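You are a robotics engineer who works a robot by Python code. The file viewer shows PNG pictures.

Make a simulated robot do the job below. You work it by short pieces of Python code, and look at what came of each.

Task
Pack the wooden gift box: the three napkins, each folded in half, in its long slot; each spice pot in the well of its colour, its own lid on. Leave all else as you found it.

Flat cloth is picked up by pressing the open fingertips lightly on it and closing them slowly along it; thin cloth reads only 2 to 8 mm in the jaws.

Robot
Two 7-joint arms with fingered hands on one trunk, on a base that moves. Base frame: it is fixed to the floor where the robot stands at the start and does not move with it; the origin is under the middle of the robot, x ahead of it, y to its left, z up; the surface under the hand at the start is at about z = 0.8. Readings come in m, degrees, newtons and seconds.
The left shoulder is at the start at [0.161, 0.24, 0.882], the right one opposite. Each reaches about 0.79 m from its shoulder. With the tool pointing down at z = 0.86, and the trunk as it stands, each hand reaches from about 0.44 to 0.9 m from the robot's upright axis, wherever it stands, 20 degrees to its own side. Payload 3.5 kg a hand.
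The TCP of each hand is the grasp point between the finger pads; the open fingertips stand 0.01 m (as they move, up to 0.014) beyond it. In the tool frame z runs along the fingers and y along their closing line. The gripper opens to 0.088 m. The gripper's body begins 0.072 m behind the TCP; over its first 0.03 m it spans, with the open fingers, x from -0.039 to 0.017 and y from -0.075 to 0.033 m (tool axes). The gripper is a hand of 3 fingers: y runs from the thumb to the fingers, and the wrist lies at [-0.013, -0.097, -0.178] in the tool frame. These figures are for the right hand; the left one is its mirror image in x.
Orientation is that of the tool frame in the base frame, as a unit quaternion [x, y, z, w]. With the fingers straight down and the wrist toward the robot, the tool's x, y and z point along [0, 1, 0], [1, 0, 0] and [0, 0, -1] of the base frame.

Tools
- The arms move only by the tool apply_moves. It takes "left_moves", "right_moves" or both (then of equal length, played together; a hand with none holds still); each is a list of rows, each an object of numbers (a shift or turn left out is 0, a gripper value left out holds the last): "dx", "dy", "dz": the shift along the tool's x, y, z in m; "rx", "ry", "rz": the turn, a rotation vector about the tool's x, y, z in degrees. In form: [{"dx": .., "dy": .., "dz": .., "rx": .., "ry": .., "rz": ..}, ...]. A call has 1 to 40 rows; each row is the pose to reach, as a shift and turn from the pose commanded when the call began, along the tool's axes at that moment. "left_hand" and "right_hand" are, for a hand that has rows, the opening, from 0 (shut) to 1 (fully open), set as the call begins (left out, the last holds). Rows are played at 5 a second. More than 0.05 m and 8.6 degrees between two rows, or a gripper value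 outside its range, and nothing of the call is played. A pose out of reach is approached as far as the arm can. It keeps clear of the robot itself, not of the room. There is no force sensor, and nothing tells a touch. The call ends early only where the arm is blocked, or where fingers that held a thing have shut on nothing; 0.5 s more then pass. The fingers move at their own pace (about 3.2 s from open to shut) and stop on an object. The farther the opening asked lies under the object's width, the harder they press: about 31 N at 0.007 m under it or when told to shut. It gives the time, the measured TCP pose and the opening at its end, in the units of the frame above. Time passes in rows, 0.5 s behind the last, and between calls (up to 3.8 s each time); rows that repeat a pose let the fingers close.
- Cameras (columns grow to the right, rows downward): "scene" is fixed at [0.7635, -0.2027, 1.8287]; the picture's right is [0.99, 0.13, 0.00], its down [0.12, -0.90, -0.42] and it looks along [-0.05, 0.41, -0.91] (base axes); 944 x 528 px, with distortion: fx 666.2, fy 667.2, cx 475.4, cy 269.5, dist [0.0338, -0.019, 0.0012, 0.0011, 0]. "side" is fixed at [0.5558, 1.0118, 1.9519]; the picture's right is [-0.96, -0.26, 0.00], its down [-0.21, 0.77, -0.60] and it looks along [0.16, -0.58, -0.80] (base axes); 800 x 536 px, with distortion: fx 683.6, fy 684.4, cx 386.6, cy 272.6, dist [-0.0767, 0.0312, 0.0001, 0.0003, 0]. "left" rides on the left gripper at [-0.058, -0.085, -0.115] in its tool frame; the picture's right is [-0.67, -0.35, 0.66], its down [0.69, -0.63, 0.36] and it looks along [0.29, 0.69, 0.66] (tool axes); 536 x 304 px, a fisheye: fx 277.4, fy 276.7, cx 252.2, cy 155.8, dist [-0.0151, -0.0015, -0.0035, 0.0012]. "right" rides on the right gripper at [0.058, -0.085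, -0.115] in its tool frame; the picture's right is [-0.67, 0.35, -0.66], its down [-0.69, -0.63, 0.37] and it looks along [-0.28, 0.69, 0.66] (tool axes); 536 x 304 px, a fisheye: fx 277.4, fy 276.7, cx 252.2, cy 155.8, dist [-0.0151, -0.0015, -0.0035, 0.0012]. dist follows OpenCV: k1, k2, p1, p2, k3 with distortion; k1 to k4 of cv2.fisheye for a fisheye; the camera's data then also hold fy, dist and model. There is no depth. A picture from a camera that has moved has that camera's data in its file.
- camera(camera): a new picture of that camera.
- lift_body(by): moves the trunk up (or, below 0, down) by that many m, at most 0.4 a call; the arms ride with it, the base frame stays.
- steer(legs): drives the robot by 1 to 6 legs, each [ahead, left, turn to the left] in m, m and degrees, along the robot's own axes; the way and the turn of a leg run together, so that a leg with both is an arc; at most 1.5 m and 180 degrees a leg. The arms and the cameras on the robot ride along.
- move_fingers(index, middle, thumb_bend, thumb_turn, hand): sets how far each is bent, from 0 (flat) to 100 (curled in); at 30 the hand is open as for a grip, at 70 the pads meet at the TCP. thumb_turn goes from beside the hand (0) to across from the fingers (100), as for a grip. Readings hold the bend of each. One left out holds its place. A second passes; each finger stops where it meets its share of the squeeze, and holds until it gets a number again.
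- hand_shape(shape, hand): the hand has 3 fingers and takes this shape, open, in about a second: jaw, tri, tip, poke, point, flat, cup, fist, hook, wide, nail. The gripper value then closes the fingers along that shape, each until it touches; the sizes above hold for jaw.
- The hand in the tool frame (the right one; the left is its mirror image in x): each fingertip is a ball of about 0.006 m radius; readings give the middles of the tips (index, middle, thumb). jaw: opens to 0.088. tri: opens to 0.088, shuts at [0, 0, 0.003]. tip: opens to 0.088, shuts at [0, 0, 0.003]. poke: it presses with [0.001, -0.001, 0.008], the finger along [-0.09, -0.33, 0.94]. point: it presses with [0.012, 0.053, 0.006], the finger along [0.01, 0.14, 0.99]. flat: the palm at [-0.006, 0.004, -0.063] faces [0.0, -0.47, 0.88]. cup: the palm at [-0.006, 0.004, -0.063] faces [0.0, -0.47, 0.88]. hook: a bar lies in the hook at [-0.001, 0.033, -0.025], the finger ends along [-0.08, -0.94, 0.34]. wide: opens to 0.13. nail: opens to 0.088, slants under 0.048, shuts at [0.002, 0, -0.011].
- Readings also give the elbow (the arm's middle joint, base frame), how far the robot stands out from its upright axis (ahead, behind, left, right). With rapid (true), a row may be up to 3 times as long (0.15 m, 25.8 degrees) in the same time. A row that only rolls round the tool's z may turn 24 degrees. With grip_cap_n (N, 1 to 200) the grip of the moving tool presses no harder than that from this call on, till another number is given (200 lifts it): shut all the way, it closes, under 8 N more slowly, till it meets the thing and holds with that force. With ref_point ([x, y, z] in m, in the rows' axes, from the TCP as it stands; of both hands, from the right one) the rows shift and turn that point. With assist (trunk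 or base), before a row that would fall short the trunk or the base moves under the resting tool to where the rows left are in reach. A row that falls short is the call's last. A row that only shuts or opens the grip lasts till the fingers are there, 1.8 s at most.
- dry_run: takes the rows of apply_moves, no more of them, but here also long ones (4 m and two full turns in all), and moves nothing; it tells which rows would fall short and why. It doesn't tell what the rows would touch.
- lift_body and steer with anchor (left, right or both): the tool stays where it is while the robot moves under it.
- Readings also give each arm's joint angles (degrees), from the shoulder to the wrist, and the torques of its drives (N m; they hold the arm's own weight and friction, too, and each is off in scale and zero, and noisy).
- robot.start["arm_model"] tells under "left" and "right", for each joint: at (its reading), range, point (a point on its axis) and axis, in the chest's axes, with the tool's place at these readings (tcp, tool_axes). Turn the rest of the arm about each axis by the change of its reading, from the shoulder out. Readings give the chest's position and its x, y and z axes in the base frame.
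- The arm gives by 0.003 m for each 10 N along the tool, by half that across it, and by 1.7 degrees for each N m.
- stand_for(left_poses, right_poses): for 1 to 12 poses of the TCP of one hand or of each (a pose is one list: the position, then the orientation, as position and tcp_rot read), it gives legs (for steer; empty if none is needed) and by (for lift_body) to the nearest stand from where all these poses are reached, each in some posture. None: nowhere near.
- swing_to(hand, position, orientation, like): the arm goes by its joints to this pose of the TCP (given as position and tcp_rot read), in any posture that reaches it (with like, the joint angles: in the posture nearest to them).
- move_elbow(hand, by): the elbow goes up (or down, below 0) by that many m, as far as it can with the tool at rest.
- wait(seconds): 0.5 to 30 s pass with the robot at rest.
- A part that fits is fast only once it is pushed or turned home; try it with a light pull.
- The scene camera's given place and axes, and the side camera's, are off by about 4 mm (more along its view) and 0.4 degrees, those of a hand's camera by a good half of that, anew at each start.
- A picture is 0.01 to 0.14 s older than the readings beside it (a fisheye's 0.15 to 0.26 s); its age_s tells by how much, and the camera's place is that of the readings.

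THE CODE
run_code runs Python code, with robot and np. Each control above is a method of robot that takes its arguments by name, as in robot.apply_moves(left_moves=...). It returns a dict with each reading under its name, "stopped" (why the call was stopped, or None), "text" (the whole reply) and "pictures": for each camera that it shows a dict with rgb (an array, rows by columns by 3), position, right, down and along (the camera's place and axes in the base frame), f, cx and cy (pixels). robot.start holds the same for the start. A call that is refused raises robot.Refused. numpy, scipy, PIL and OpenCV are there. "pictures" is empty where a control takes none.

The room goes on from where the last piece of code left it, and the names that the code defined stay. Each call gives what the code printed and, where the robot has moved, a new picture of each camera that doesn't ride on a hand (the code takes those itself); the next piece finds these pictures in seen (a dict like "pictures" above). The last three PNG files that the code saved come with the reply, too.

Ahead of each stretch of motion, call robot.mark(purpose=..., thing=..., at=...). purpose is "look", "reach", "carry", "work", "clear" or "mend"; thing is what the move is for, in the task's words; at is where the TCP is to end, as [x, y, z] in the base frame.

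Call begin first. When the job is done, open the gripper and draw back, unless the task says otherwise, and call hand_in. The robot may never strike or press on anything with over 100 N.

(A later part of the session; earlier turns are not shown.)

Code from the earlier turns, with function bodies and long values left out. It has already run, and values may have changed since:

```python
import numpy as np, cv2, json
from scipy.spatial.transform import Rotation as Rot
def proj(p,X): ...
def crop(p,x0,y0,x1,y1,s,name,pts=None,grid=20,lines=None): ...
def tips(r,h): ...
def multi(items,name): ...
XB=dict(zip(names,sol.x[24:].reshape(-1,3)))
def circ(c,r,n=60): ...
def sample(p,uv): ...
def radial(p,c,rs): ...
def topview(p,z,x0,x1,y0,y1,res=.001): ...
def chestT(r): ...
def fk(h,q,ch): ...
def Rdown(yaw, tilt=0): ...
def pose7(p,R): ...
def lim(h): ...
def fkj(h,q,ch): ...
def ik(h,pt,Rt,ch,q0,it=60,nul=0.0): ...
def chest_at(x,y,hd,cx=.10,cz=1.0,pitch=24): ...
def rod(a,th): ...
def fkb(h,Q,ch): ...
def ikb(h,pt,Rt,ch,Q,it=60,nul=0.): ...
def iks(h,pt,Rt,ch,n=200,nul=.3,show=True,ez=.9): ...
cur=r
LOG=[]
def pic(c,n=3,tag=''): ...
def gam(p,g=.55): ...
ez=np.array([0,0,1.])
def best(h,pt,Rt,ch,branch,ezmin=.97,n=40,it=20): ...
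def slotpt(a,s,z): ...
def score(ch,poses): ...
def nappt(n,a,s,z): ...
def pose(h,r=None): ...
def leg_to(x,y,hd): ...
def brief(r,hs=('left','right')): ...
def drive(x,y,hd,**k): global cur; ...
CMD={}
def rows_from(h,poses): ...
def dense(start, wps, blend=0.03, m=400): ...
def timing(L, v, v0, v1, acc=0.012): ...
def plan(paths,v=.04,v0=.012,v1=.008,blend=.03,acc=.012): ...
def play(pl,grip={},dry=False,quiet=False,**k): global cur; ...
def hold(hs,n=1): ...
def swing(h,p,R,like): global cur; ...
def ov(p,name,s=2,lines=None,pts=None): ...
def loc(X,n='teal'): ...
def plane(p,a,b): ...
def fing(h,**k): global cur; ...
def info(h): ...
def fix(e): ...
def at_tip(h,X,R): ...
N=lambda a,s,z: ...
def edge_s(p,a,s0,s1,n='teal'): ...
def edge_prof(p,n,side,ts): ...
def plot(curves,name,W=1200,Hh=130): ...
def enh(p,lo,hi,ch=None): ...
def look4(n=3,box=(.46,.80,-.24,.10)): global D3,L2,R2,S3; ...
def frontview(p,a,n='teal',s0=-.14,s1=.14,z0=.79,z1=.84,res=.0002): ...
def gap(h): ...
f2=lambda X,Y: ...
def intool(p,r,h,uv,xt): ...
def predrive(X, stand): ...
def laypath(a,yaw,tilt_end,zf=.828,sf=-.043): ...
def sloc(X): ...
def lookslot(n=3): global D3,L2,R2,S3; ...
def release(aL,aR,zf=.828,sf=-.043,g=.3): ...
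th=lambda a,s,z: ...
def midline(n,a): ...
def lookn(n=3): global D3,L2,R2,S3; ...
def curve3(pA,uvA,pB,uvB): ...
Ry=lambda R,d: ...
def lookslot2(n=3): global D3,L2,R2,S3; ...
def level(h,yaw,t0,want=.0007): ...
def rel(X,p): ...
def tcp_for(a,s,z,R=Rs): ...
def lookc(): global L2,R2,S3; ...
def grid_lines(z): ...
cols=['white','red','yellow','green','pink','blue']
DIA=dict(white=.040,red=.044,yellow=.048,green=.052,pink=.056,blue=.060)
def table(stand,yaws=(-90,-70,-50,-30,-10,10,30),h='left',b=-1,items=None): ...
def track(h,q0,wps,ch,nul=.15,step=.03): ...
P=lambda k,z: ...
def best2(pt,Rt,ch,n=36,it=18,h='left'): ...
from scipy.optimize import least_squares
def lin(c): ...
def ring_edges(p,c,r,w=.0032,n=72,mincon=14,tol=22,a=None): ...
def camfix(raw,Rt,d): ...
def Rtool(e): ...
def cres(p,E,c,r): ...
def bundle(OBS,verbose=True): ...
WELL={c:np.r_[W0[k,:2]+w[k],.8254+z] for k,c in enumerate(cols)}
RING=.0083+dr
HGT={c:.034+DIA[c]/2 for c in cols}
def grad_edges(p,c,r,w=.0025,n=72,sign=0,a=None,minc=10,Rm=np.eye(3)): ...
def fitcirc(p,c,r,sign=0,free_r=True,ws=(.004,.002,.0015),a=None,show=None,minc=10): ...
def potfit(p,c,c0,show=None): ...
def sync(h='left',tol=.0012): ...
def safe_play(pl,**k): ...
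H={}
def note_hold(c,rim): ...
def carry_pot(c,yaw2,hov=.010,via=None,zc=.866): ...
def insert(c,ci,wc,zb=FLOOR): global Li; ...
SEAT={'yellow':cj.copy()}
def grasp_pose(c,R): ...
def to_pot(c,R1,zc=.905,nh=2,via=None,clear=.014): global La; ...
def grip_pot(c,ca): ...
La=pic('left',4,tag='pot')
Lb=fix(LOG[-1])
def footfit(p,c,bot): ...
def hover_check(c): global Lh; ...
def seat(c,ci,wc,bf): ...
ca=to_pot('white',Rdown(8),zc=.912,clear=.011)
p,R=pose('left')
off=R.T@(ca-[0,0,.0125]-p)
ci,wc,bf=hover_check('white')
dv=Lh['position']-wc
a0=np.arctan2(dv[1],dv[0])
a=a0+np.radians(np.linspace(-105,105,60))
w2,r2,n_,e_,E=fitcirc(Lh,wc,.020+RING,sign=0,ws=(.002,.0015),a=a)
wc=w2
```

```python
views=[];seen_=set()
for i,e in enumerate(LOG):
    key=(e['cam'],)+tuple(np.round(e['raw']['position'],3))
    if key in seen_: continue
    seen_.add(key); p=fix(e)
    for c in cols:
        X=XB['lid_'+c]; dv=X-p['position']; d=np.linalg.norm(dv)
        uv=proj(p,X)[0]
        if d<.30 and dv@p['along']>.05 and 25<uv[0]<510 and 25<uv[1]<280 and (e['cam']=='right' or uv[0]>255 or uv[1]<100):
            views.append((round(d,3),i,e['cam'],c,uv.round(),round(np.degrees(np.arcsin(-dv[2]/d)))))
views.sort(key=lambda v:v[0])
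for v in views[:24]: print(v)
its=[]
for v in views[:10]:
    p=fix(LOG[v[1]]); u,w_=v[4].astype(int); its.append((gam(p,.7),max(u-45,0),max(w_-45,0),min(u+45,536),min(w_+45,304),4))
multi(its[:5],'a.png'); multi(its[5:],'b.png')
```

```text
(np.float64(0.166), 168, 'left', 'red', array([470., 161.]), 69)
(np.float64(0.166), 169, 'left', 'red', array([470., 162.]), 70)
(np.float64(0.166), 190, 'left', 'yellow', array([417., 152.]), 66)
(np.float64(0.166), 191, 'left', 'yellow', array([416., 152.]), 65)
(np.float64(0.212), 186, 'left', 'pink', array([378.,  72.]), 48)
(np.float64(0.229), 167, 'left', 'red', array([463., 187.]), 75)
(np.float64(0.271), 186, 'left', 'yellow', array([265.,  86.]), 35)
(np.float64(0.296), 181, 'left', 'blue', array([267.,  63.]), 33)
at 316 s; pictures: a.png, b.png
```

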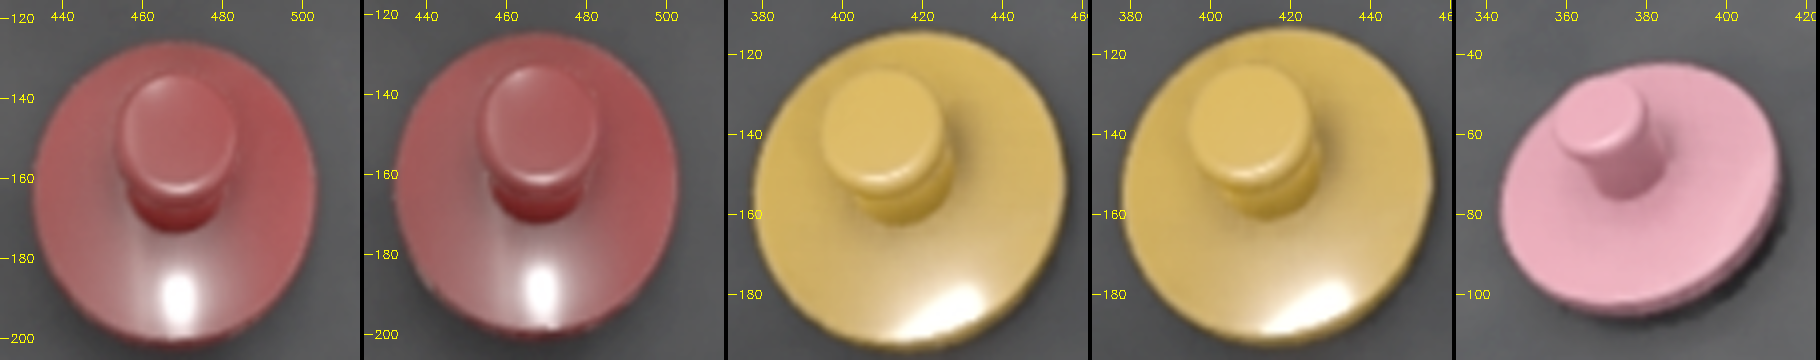

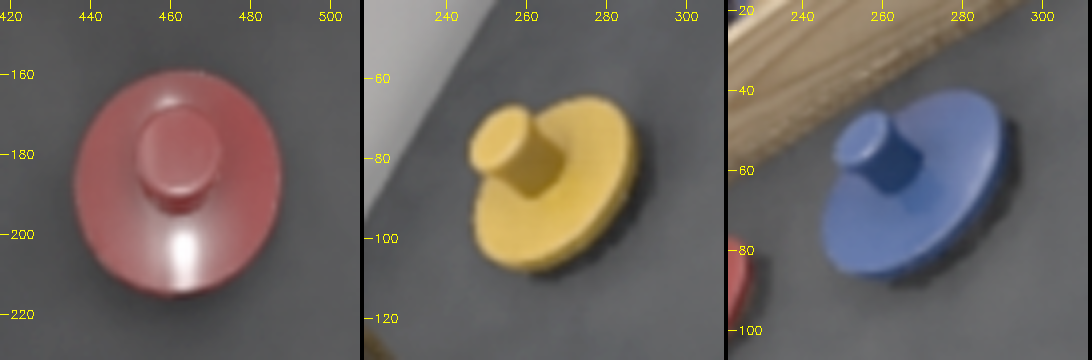

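```python
def arc(p,c,near,half=75,n=30):
    dv=p['position']-c; return np.arctan2(dv[1],dv[0])+(0 if near else np.pi)+np.radians(np.linspace(-half,half,n))
def lidgeo(c,ids):
    cams=[fix(LOG[i]) for i in ids]; X=XB['lid_'+c][:2]+[.0013,-.0004]
    x=np.r_[X,.811,.808,DIA[c]/2,np.zeros(2*len(ids))]
    for w_ in (.004,.002):
        Es=[]
        for k,p in enumerate(cams):
            o=np.r_[x[5+2*k:7+2*k],0]
            for near,z_ in ((0,x[2]),(1,x[3])):
                cc=np.r_[x[:2],z_]+o; E,_=grad_edges(p,cc,x[4],w_,sign=0,a=arc(p,cc,near),minc=8); Es.append((k,near,E))
        f=lambda y: np.concatenate([cres(cams[k],E,np.r_[y[:2]+y[5+2*k:7+2*k],y[2+near]],y[4])/.3 for k,near,E in Es if len(E)]+[y[5:]/.0002])
        s=least_squares(f,x,loss='cauchy',x_scale=1e-3); x=s.x
    print(c,'xy',x[:2].round(4),'ztop',x[2].round(4),'zbot',x[3].round(4),'R',x[4].round(4),'off',(x[5:]*1e3).round(1),np.median(np.abs(s.fun))*.3)
    return x
i176=[i for i,e in enumerate(LOG) if e['tag']=='pot' and abs(e['r']['clock']-259)<.3][0]
LID={}
for c,ids in (('yellow',[190,186]),('red',[168,167,i176]),('pink',[186,i176]),('blue',[181,i176])):
    LID[c]=lidgeo(c,ids)
its=[]
for c,i in (('yellow',190),('yellow',186),('red',168),('pink',186)):
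    p=fix(LOG[i]); x=LID[c]; u,w_=proj(p,np.r_[x[:2],.815])[0].astype(int); hw=45 if i!=186 else 36
    its.append((gam(p,.7),u-hw,w_-hw,u+hw,w_+hw,int(450/(2*hw)),dict(lines=[proj(p,circ(np.r_[x[:2],x[2]],x[4])),proj(p,circ(np.r_[x[:2],.830],.0078)),proj(p,circ(np.r_[x[:2],.814],.007))])))
multi(its,'a.png')
```

```text
yellow xy [1.1144 0.4083] ztop 0.8098 zbot 0.81 R 0.0241 off [ 0.   0.  -0.  -1.8] 0.12584525282615114
red xy [0.9355 0.2361] ztop 0.8105 zbot 0.81 R 0.0219 off [-0.1  0.   0.  -0.7  0.   0. ] 0.13910294122538927
pink xy [1.0054 0.3846] ztop 0.8066 zbot 0.807 R 0.0286 off [-0.1 -2.4  0.8  0. ] 0.14585184131319276
blue xy [0.853  0.2457] ztop 0.8101 zbot 0.81 R 0.03 off [-0.  -1.3  0.   0. ] 0.15027812858562967
at 316 s; pictures: a.png
```

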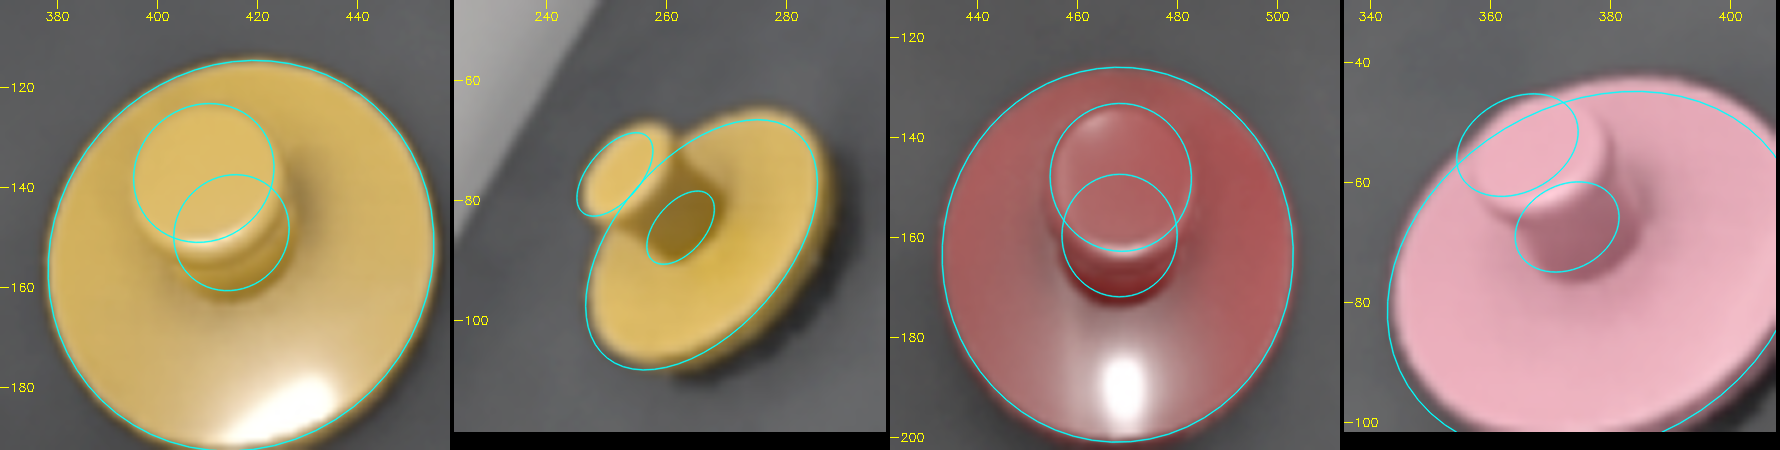

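```python
LP={c:np.r_[XB['lid_'+c][:2]+[.0011,0.],.810] for c in cols}
for c in ('yellow','red','blue'): LP[c][:2]=LID[c][:2]
KT=np.array([.0015,.0005,.003])
def lid_pose(c,R): return np.r_[LP[c][:2],.8222]-R@KT
def lidfit(p,c,c0,ws=(.004,.002,.0015),a=None):
    return fitcirc(p,c0,DIA[c]/2,sign=0,free_r=False,ws=ws,a=a,minc=8)
def to_lid(c,R1,op,zc=.925,nh=2,zl=.88):
    p0,R0=CMD['left']; g=lid_pose(c,R1)
    robot.mark(purpose='reach',thing=c+' lid',at=g.tolist())
    w=[(np.r_[p0[:2],zc],R0,.02),(np.r_[g[:2],zl],R1,.025),(g,R1)]
    pl=plan({'left':w},v=.04,v0=.006,v1=.003,acc=.012)
    pl['left']=[(p0,R0)]*nh+pl['left']
    safe_play(pl,grip={'left':op/.088})
    global La
    La=pic('left',4,tag='lid'); ca,_,n_,e_,E=lidfit(La,c,LP[c]); p,R=pose('left'); off=R.T@(np.r_[ca[:2],.8222]-p)
    print('  off',((p-g)*1e3).round(1),'lid',ca.round(4),n_,e_,'knob in tool',(off*1e3).round(1))
    crop(gam(La,.7),200,130,350,280,6,'a.png',pts=E,lines=[proj(La,circ(np.r_[ca[:2],.830],.008))])
    return ca,off
ca,off=to_lid('blue',Rdown(-65),.050,zc=.905,zl=.895)
```

```text
t 319.6 stopped None base [0.3407, 0.1336, -0.3] chest [0.402, 0.1319, 1.0279]
  left [0.8515 0.2455 0.8255] yaw -64.9 z [-0.002 -0.002 -1.   ] open 0.0488 bend [48.0, 47.0, 48.0, 100.0] q [71.4, 64.7, -48.0, 115.8, 102.5, -70.9, 18.4] elb [0.667, 0.582, 0.972]
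  off [0.1 0.  0.3] lid [0.8531 0.245  0.81  ] 40 0.22 knob in tool [1.2 1.2 3.3]
at 320 s; pictures: scene, side, a.png
```

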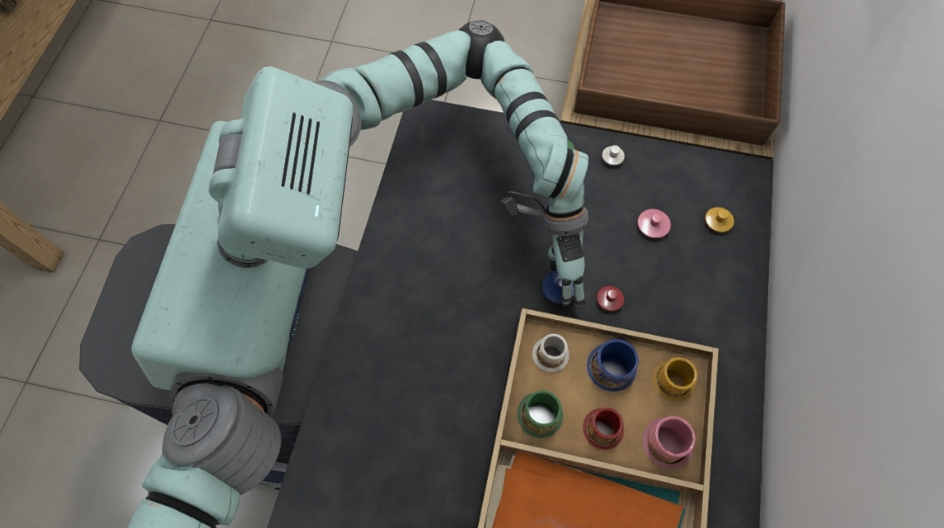

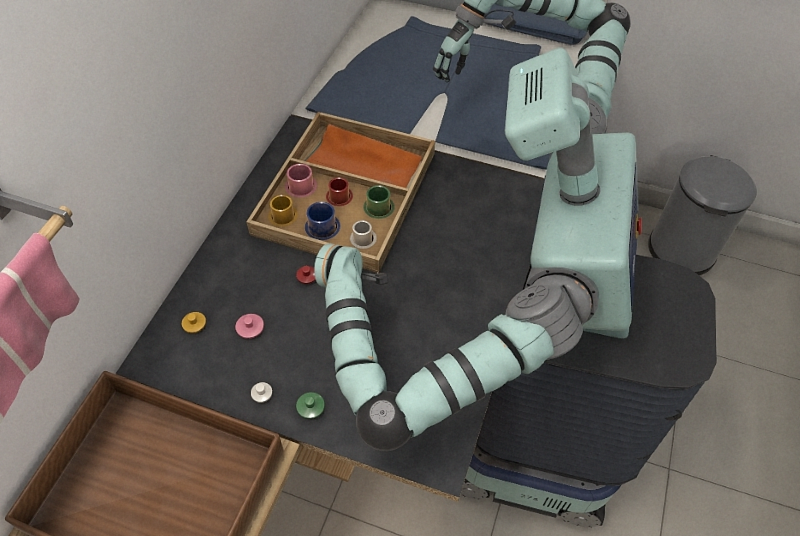

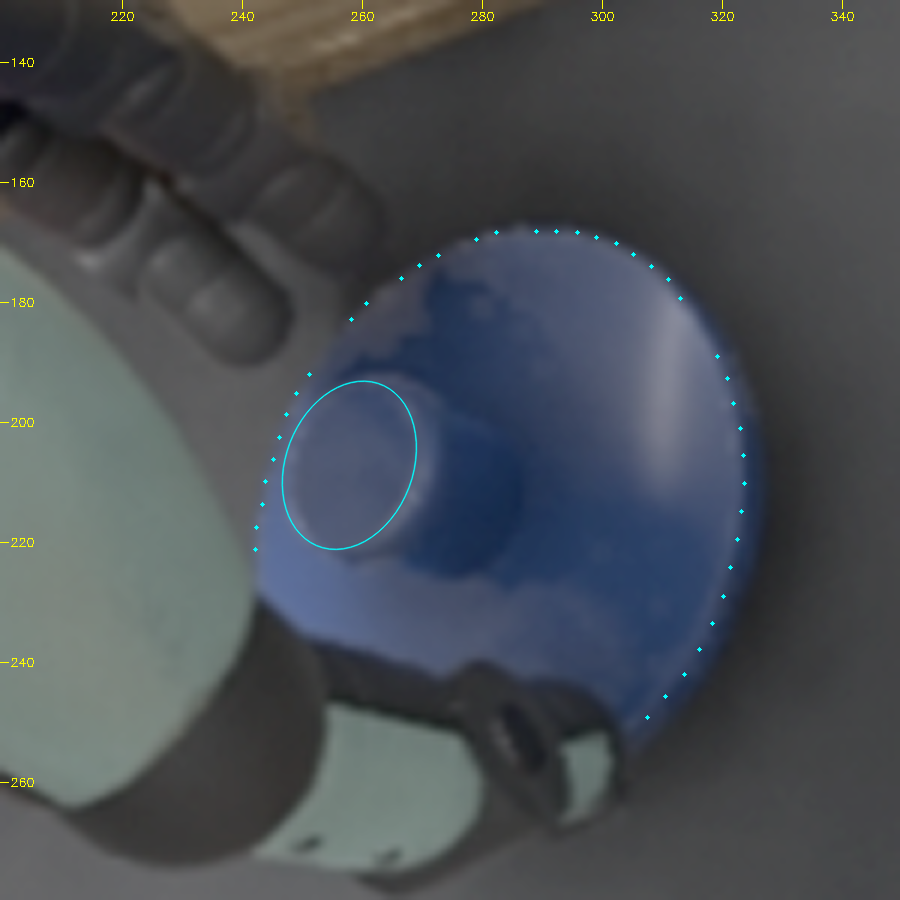

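```python
def knobfit(p,c0,r=.0078):
    return fitcirc(p,c0,r,sign=0,free_r=False,ws=(.002,.0012),minc=5)
def grip_lid(c,ca,cap=14,n=1):
    global Lb
    play(hold(['left'],n),grip={'left':0},grip_cap_n=cap,quiet=True)
    Lb=pic('left',5,tag='lid'); cb,_,n_,e_,E=lidfit(Lb,c,ca,ws=(.0025,.0015))
    p,R=pose('left')
    print('  open',cur['left_opening'],cur['left_bend'],'tips',(((tips(cur,'left')-p)@R)*1e3).round(1).tolist(),'moved',((cb-ca)*1e3).round(1),n_,e_)
    H.update(c=c,fl=R.T@(cb-p),up=R.T@ez,uv=E)
    multi([(gam(La,.7),215,145,345,275,6,dict(lines=[proj(La,circ(np.r_[ca[:2],.8292],.0082))])),(gam(Lb,.7),215,145,345,275,6,dict(pts=E,lines=[proj(Lb,circ(np.r_[cb[:2],.8292],.0082))]))],'a.png')
    return cb
cb=grip_lid('blue',ca)
```

```text
open 0.0073 [67.0, 68.0, 64.0, 100.0] tips [[-4.7, 8.3, 3.5], [10.1, 8.3, 4.4], [0.2, -14.2, 3.5]] moved [0.3 0.8 0. ] 43 0.23
at 322 s; pictures: scene, side, a.png
```

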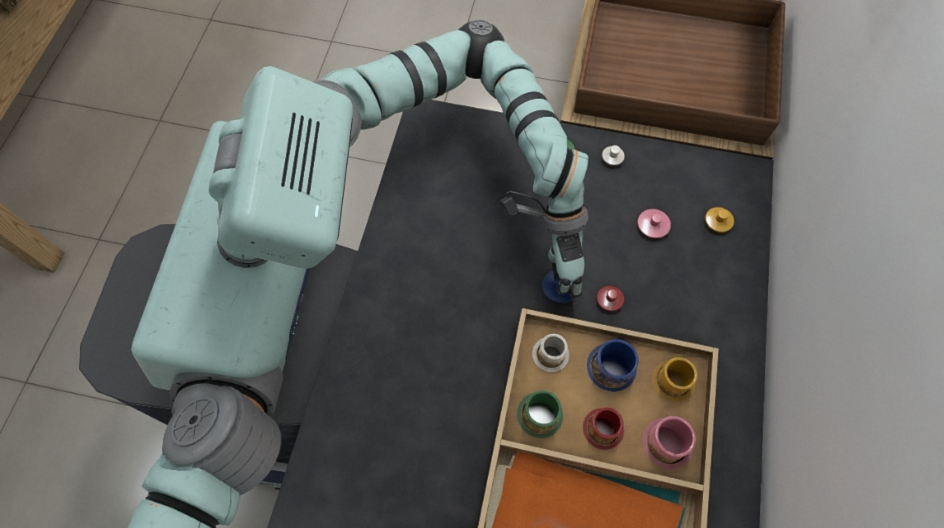

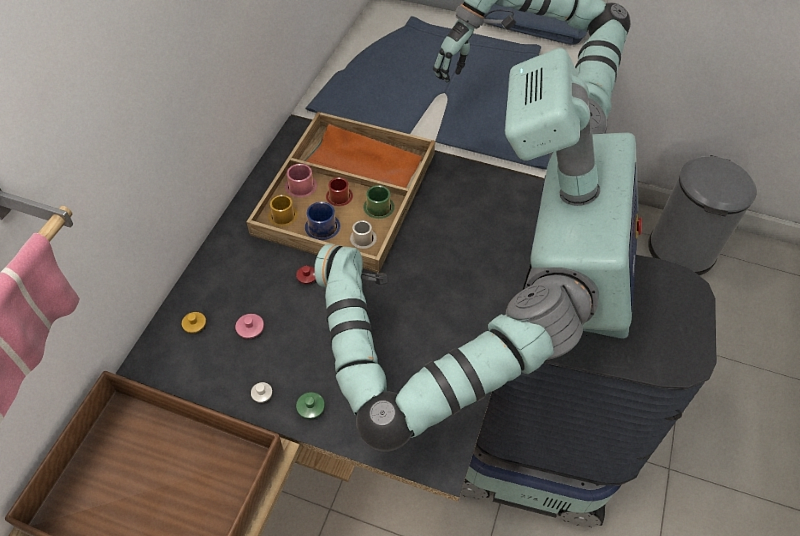

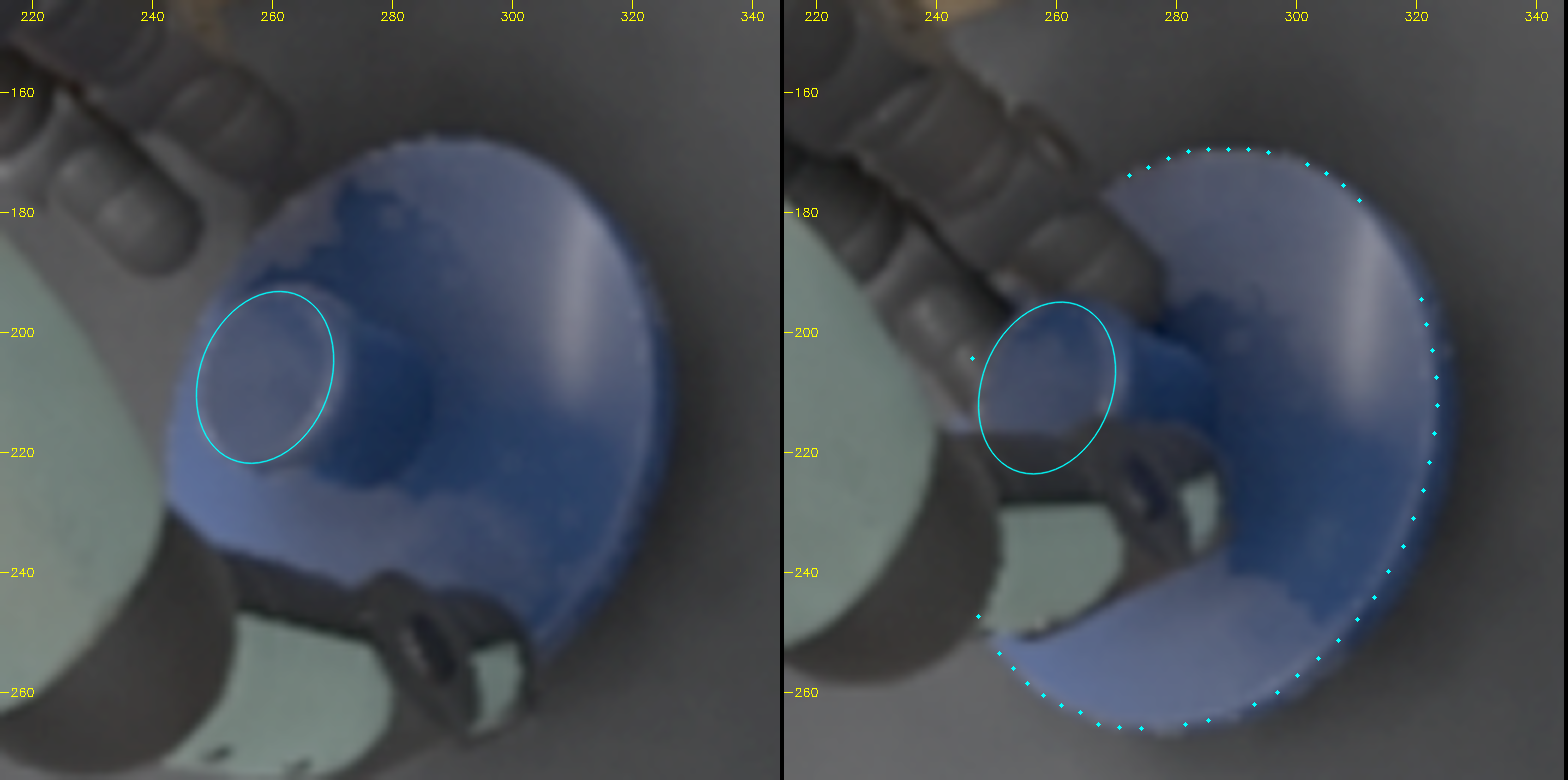

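```python
RIM={c:np.r_[SEAT[c][:2],.8078+HGT[c]] for c in cols}; print({c:RIM[c].round(4).tolist() for c in cols})
FT=.0035
def carry_lid(c,yaw2,hov=.022,zc=.905):
    sync(); p0,R0=CMD['left']; R1=Rot.from_euler('z',yaw2-np.degrees(np.arctan2(R0[1,1],R0[0,1])),degrees=True).as_matrix()@R0
    Rm=R1@R0.T@pose('left')[1]
    tcp=lambda zf: np.r_[RIM[c][:2],zf]-Rm@H['fl']+[0,.0005,0]
    robot.mark(purpose='carry',thing=c+' lid',at=tcp(RIM[c][2]+FT).tolist())
    top=tcp(max(zc,RIM[c][2]+FT+hov+.006))
    w=[(np.r_[p0[:2],top[2]-.01],R0,.035),(top,R1,.012),(tcp(RIM[c][2]+FT+hov),R1)]
    safe_play(plan({'left':w},v=.035,v0=.005,v1=.003,acc=.01))
def lid_check(c):
    global Lh
    Lh=pic('left',6,tag='lidhover'); p,R=pose('left'); fl=p+R@H['fl']
    cf,_,n1,e1,E=lidfit(Lh,c,fl,ws=(.002,.0012))
    a=arc(Lh,RIM[c],1,half=62,n=34)
    ro,_,n2,e2,E2=fitcirc(Lh,RIM[c],DIA[c]/2,sign=-1,free_r=False,ws=(.002,.0014),a=arc(Lh,RIM[c],1,half=80,n=40),minc=4)
    ri,_,n3,e3,E3=fitcirc(Lh,RIM[c],DIA[c]/2-.0043,sign=1,free_r=False,ws=(.002,.0014),a=a,minc=6)
    print('  lid vs expected',((cf-fl)*1e3).round(2),n1,e1,'| rim outer',((ro-RIM[c])*1e3).round(2),n2,e2,'inner',((ri-RIM[c])*1e3).round(2),n3,e3)
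    print('  lid-rim(outer)',((cf-ro)[:2]*1e3).round(2),'lid-rim(inner)',((cf-ri)[:2]*1e3).round(2),'lag',((p-CMD['left'][0])*1e3).round(1),'tilt',np.degrees((R@H['up'])[:2]).round(2))
    crop(gam(Lh,.7),215,145,375,290,6,'a.png',pts=np.r_[E,E2,E3],lines=[proj(Lh,circ(np.r_[cf[:2],cf[2]+.0192],.0082))])
    return cf,ro,ri
carry_lid('blue',-55)
cf,ro,ri=lid_check('blue')
```

```text
{'white': [0.8466, 0.1238, 0.8618], 'red': [0.9321, 0.0194, 0.8638], 'yellow': [1.0345, 0.1065, 0.8658], 'green': [0.8384, 0.0272, 0.8678], 'pink': [1.0257, 0.0124, 0.8698], 'blue': [0.9406, 0.1143, 0.8718]}
t 324.5 stopped None base [0.3407, 0.1336, -0.4] chest [0.4024, 0.1315, 1.0279]
  left [0.9391 0.114  0.9131] yaw -54.8 z [ 0.004  0.001 -1.   ] open 0.0066 bend [67.0, 68.0, 64.0, 100.0] q [97.5, 41.3, -56.6, 88.4, 101.6, -80.1, 35.5] elb [0.754, 0.446, 1.026]
  lid vs expected [0.22 1.16 0.  ] 26 0.65 | rim outer [ 0.22 -0.91  0.  ] 4 0.76 inner [0.41 0.91 0.  ] 21 0.24
  lid-rim(outer) [0.42 2.6 ] lid-rim(inner) [0.23 0.77] lag [ 0.3 -0.   0.1] tilt [-0.28 -0.22]
at 325 s; pictures: scene, side, a.png
```

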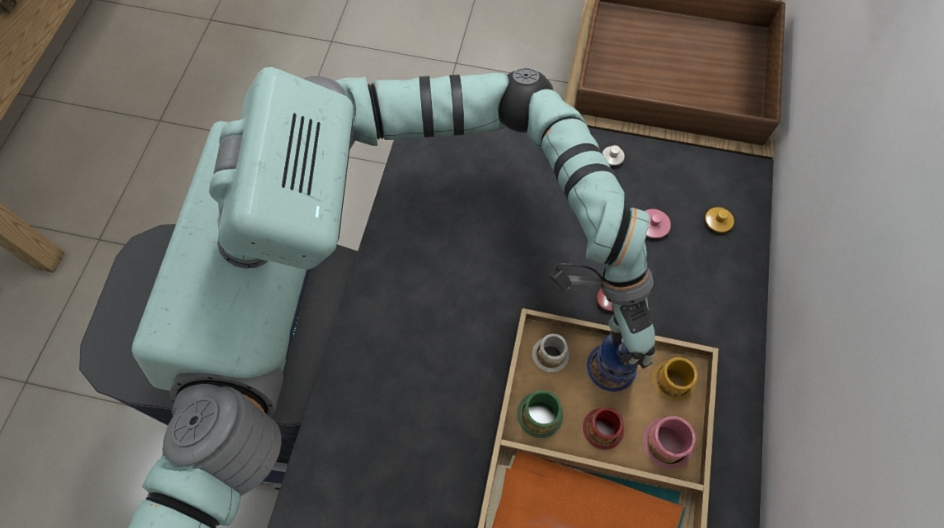

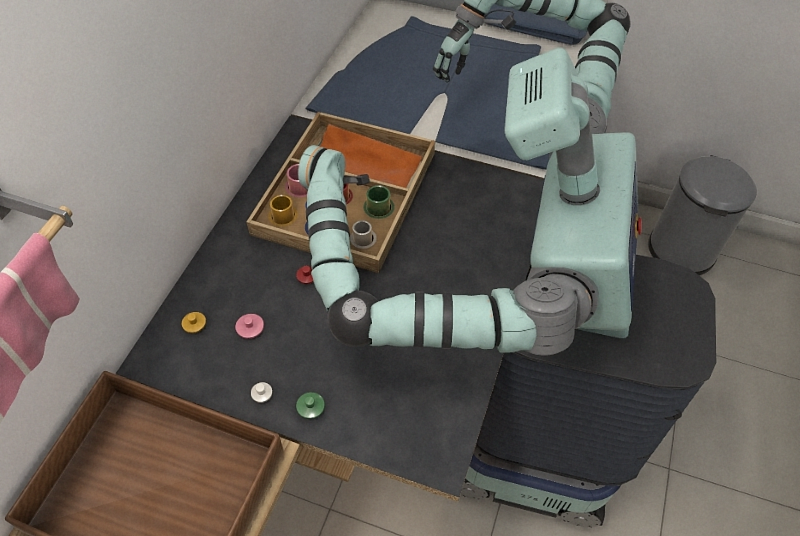

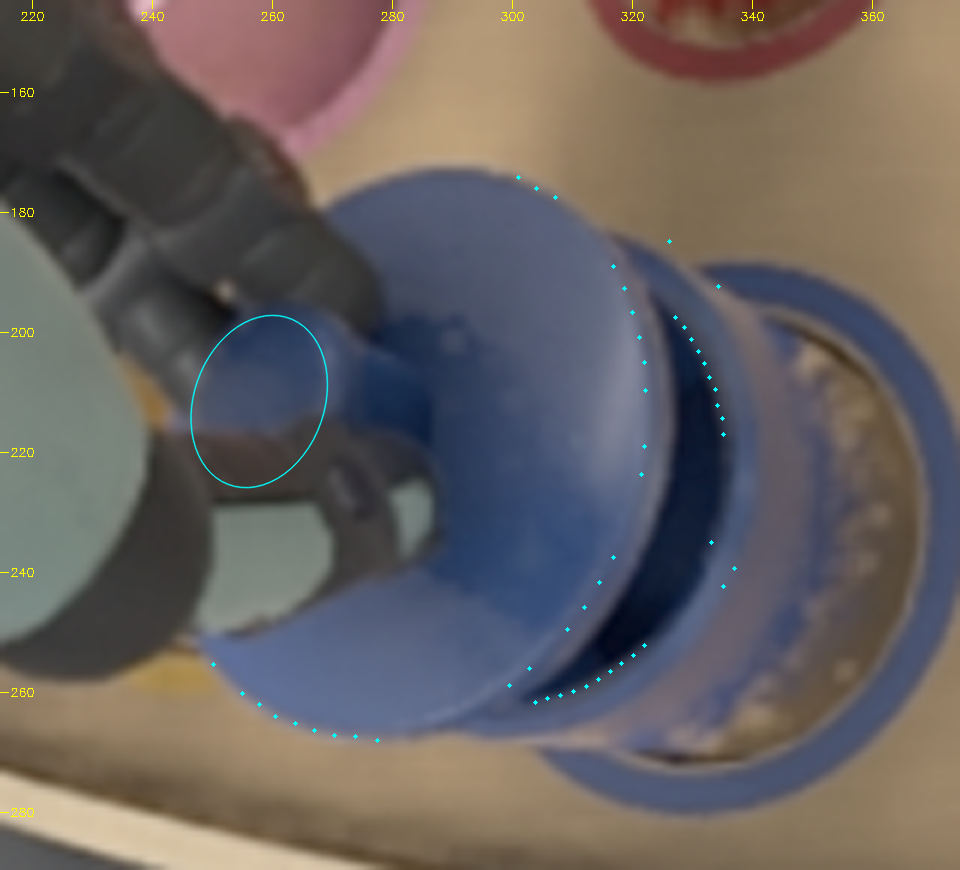

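```python
def show_lid(c,cf,ri,name='a.png'):
    A=lambda cc,r,a: proj(Lh,cc+np.c_[r*np.cos(a),r*np.sin(a),0*a])
    ls=[A(cf,DIA[c]/2,arc(Lh,cf,0,115,50)),A(cf-[0,0,.0033],DIA[c]/2,arc(Lh,cf,1,80,40)),A(ri,DIA[c]/2,arc(Lh,ri,1,100,40)),A(ri,DIA[c]/2-.0043,arc(Lh,ri,1,70,40))]
    multi([(gam(Lh,.7),235,160,365,285,7),(gam(Lh,.7),235,160,365,285,7,dict(lines=ls))],name)
show_lid('blue',cf,ri)
E2=ring_edges(Lh,WELL['blue'],.03+RING,tol=40); s=least_squares(lambda x:cres(Lh,E2,WELL['blue']+[x[0],x[1],0],.03+RING),np.zeros(2),loss='cauchy',f_scale=.3,x_scale=1e-3); print(len(E2),(s.x*1e3).round(2),WELL['blue'].round(4),ri.round(4),cf.round(4))
```

```text
45 [0.15 0.36] [0.9404 0.1146 0.8257] [0.9411 0.1152 0.8718] [0.9413 0.116  0.8974]
at 325 s; pictures: a.png
```

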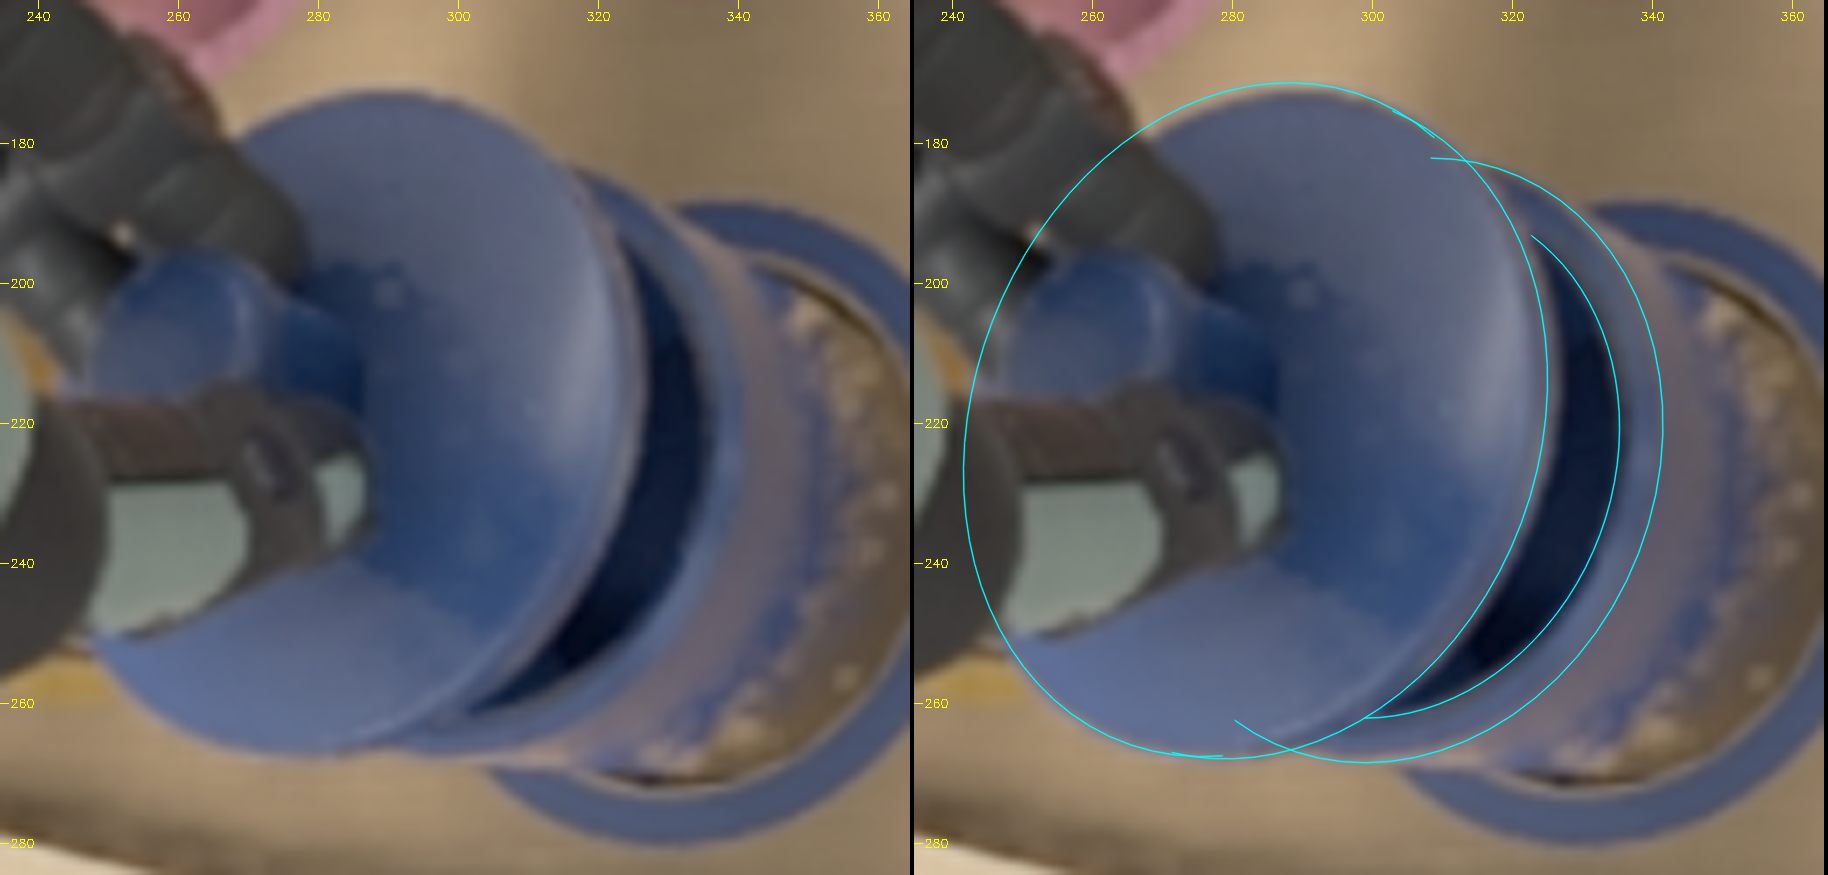

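```python
FT=.0038
def lidfit(p,c,c0,ws=(.004,.002,.0014),a=None):
    x=np.array(c0,float); r=DIA[c]/2-.0001; dz=np.array([0,0,FT])
    for w_ in ws:
        E1,_=grad_edges(p,x,r,w_,sign=0,a=arc(p,x,0,100,50),minc=7)
        E2,_=grad_edges(p,x-dz,r,w_,sign=0,a=arc(p,x,1,76,38),minc=7)
        f=lambda y: np.r_[cres(p,E1,x+[y[0],y[1],0],r) if len(E1) else [],cres(p,E2,x-dz+[y[0],y[1],0],r) if len(E2) else []]/.5
        s=least_squares(f,np.zeros(2),loss='cauchy',x_scale=1e-3); x[:2]+=s.x
    e=np.abs(s.fun)*.5
    return x,r,int((e<.8).sum()),round(float(np.median(e)),2),np.r_[E1,E2][e<.8]
for nm,p_,c0 in (('open',La,ca),('grip',Lb,cb),('hover',Lh,cf)):
    x,_,n_,e_,E=lidfit(p_,'blue',c0); print(nm,((x-c0)*1e3).round(2),n_,e_)
cf2=x; print('lid-rim',((cf2-ri)[:2]*1e3).round(2))
show_lid('blue',cf2,ri)
```

```text
open [ 0.35 -0.25  0.  ] 40 0.68
grip [ 1.52 -0.77  0.  ] 55 0.42
hover [-0.7   0.31  0.  ] 61 0.48
lid-rim [-0.47  1.08]
at 325 s; pictures: a.png
```

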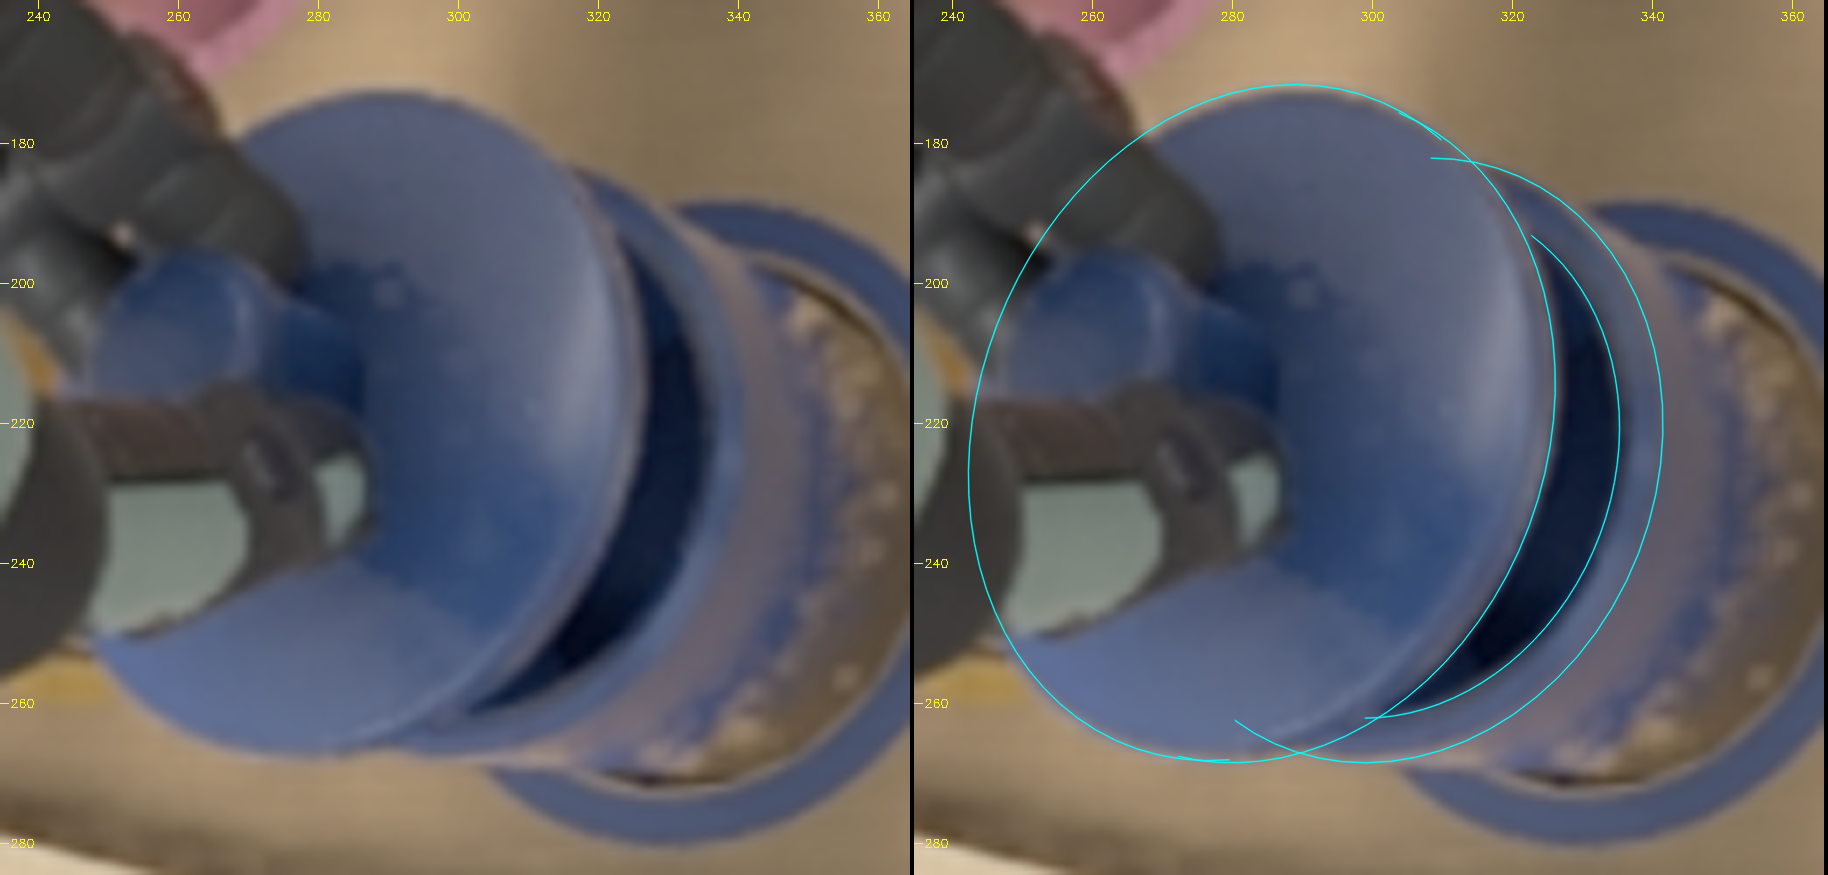

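```python
def lid_state(c,tag,name='a.png'):
    global Li
    Li=pic('left',5,tag=tag); p,R=pose('left'); fl=p+R@H['fl']
    print('  lag',((p-CMD['left'][0])*1e3).round(1),'flange z (kin)',round(fl[2],4),'seat',round(RIM[c][2]+FT,4),'open',cur['left_opening'],'tq',cur['left_joint torques'],'tips',(((tips(cur,'left')-p)@R)*1e3).round(1).tolist())
    A=lambda cc,r,a: proj(Li,cc+np.c_[r*np.cos(a),r*np.sin(a),0*a]); ri=RIM[c]
    ls=[A(ri+[0,0,FT],DIA[c]/2,arc(Li,ri,0,115,50)),A(ri,DIA[c]/2,arc(Li,ri,1,90,40)),proj(Li,circ(WELL[c],DIA[c]/2+RING))]
    multi([(gam(Li,.7),225,150,375,290,6),(gam(Li,.7),225,150,375,290,6,dict(lines=ls))],name)
def set_lid(c,cf,ri,press=.0015):
    p0,R0=CMD['left']; lag=(pose('left')[0]-p0)[:2]-[.0001,-.0004]
    d=np.r_[(ri-cf)[:2]+.7*lag,0]; print('  shift',(d*1e3).round(2)); RIM[c][:2]=ri[:2]
    zs=RIM[c][2]+FT; H['seat']=p0+d+[0,0,zs-cf[2]]
    play({'left':[(H['seat']+[0,0,h_],R0) for h_ in (.017,.011,.007,.004,.001,-press)]})
print(cur['left_joint torques'])
set_lid('blue',cf2,ri); lid_state('blue','set')
```

```text
[14.92, 4.35, 6.71, 0.38, 0.08, 0.33, -0.01]
  shift [ 0.64 -0.82  0.  ]
t 326.2 stopped None base [0.3407, 0.1336, -0.3] chest [0.4021, 0.1314, 1.028]
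  left [0.9396 0.1128 0.8902] yaw -54.8 z [ 0.004  0.001 -1.   ] open 0.0063 bend [68.0, 68.0, 64.0, 100.0] q [95.0, 40.6, -57.2, 88.8, 98.5, -77.9, 34.8] elb [0.753, 0.447, 1.012]
  lag [ 0.2 -0.4  0.5] flange z (kin) 0.8745 seat 0.8756 open 0.0063 tq [14.66, 3.25, 5.36, 0.49, 0.22, 0.14, 0.0] tips [[-4.7, 8.3, 3.5], [9.4, 8.5, 3.2], [1.0, -14.0, 3.0]]
at 326 s; pictures: scene, side, a.png
```

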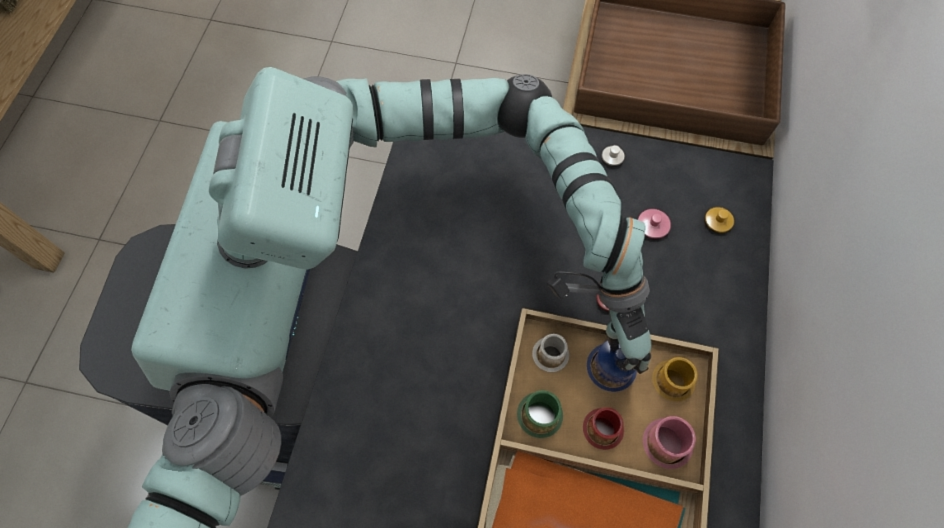

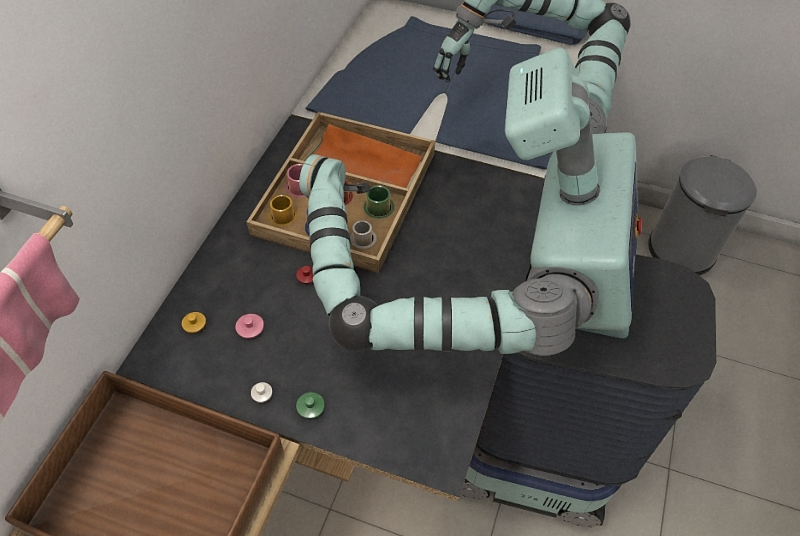

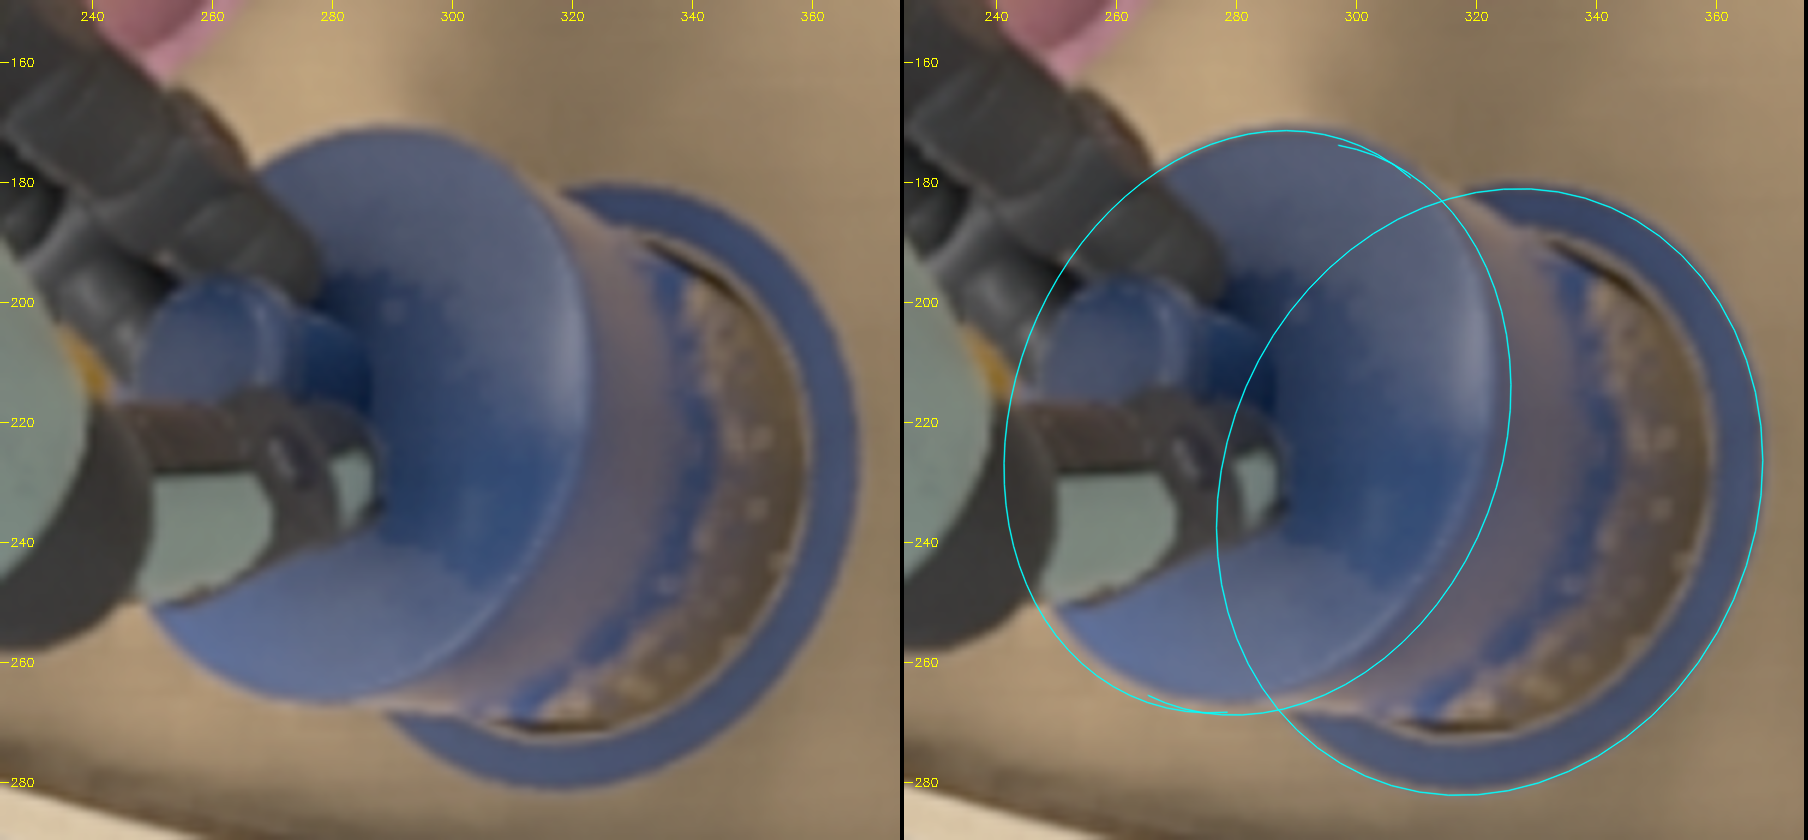

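```python
R0=CMD['left'][1]; st=H['seat']
robot.mark(purpose='work',thing='blue lid',at=st.tolist())
play({'left':[(st+[0,0,h_],R0) for h_ in (-.004,-.007,-.007)]})
lid_state('blue','press')
```

```text
t 326.8 stopped None base [0.3407, 0.1336, -0.3] chest [0.401, 0.1315, 1.0282]
  left [0.9393 0.1128 0.8892] yaw -54.8 z [ 0.007 -0.002 -1.   ] open 0.0066 bend [68.0, 68.0, 64.0, 100.0] q [94.8, 40.5, -57.2, 88.7, 98.2, -77.7, 34.6] elb [0.753, 0.447, 1.011]
  lag [-0.1 -0.4  5. ] flange z (kin) 0.8735 seat 0.8756 open 0.0066 tq [9.66, 1.77, 1.85, 0.45, 0.51, -0.3, -0.09] tips [[-4.7, 8.3, 3.5], [9.4, 8.1, 2.5], [1.0, -14.0, 3.0]]
at 327 s; pictures: scene, side, a.png
```

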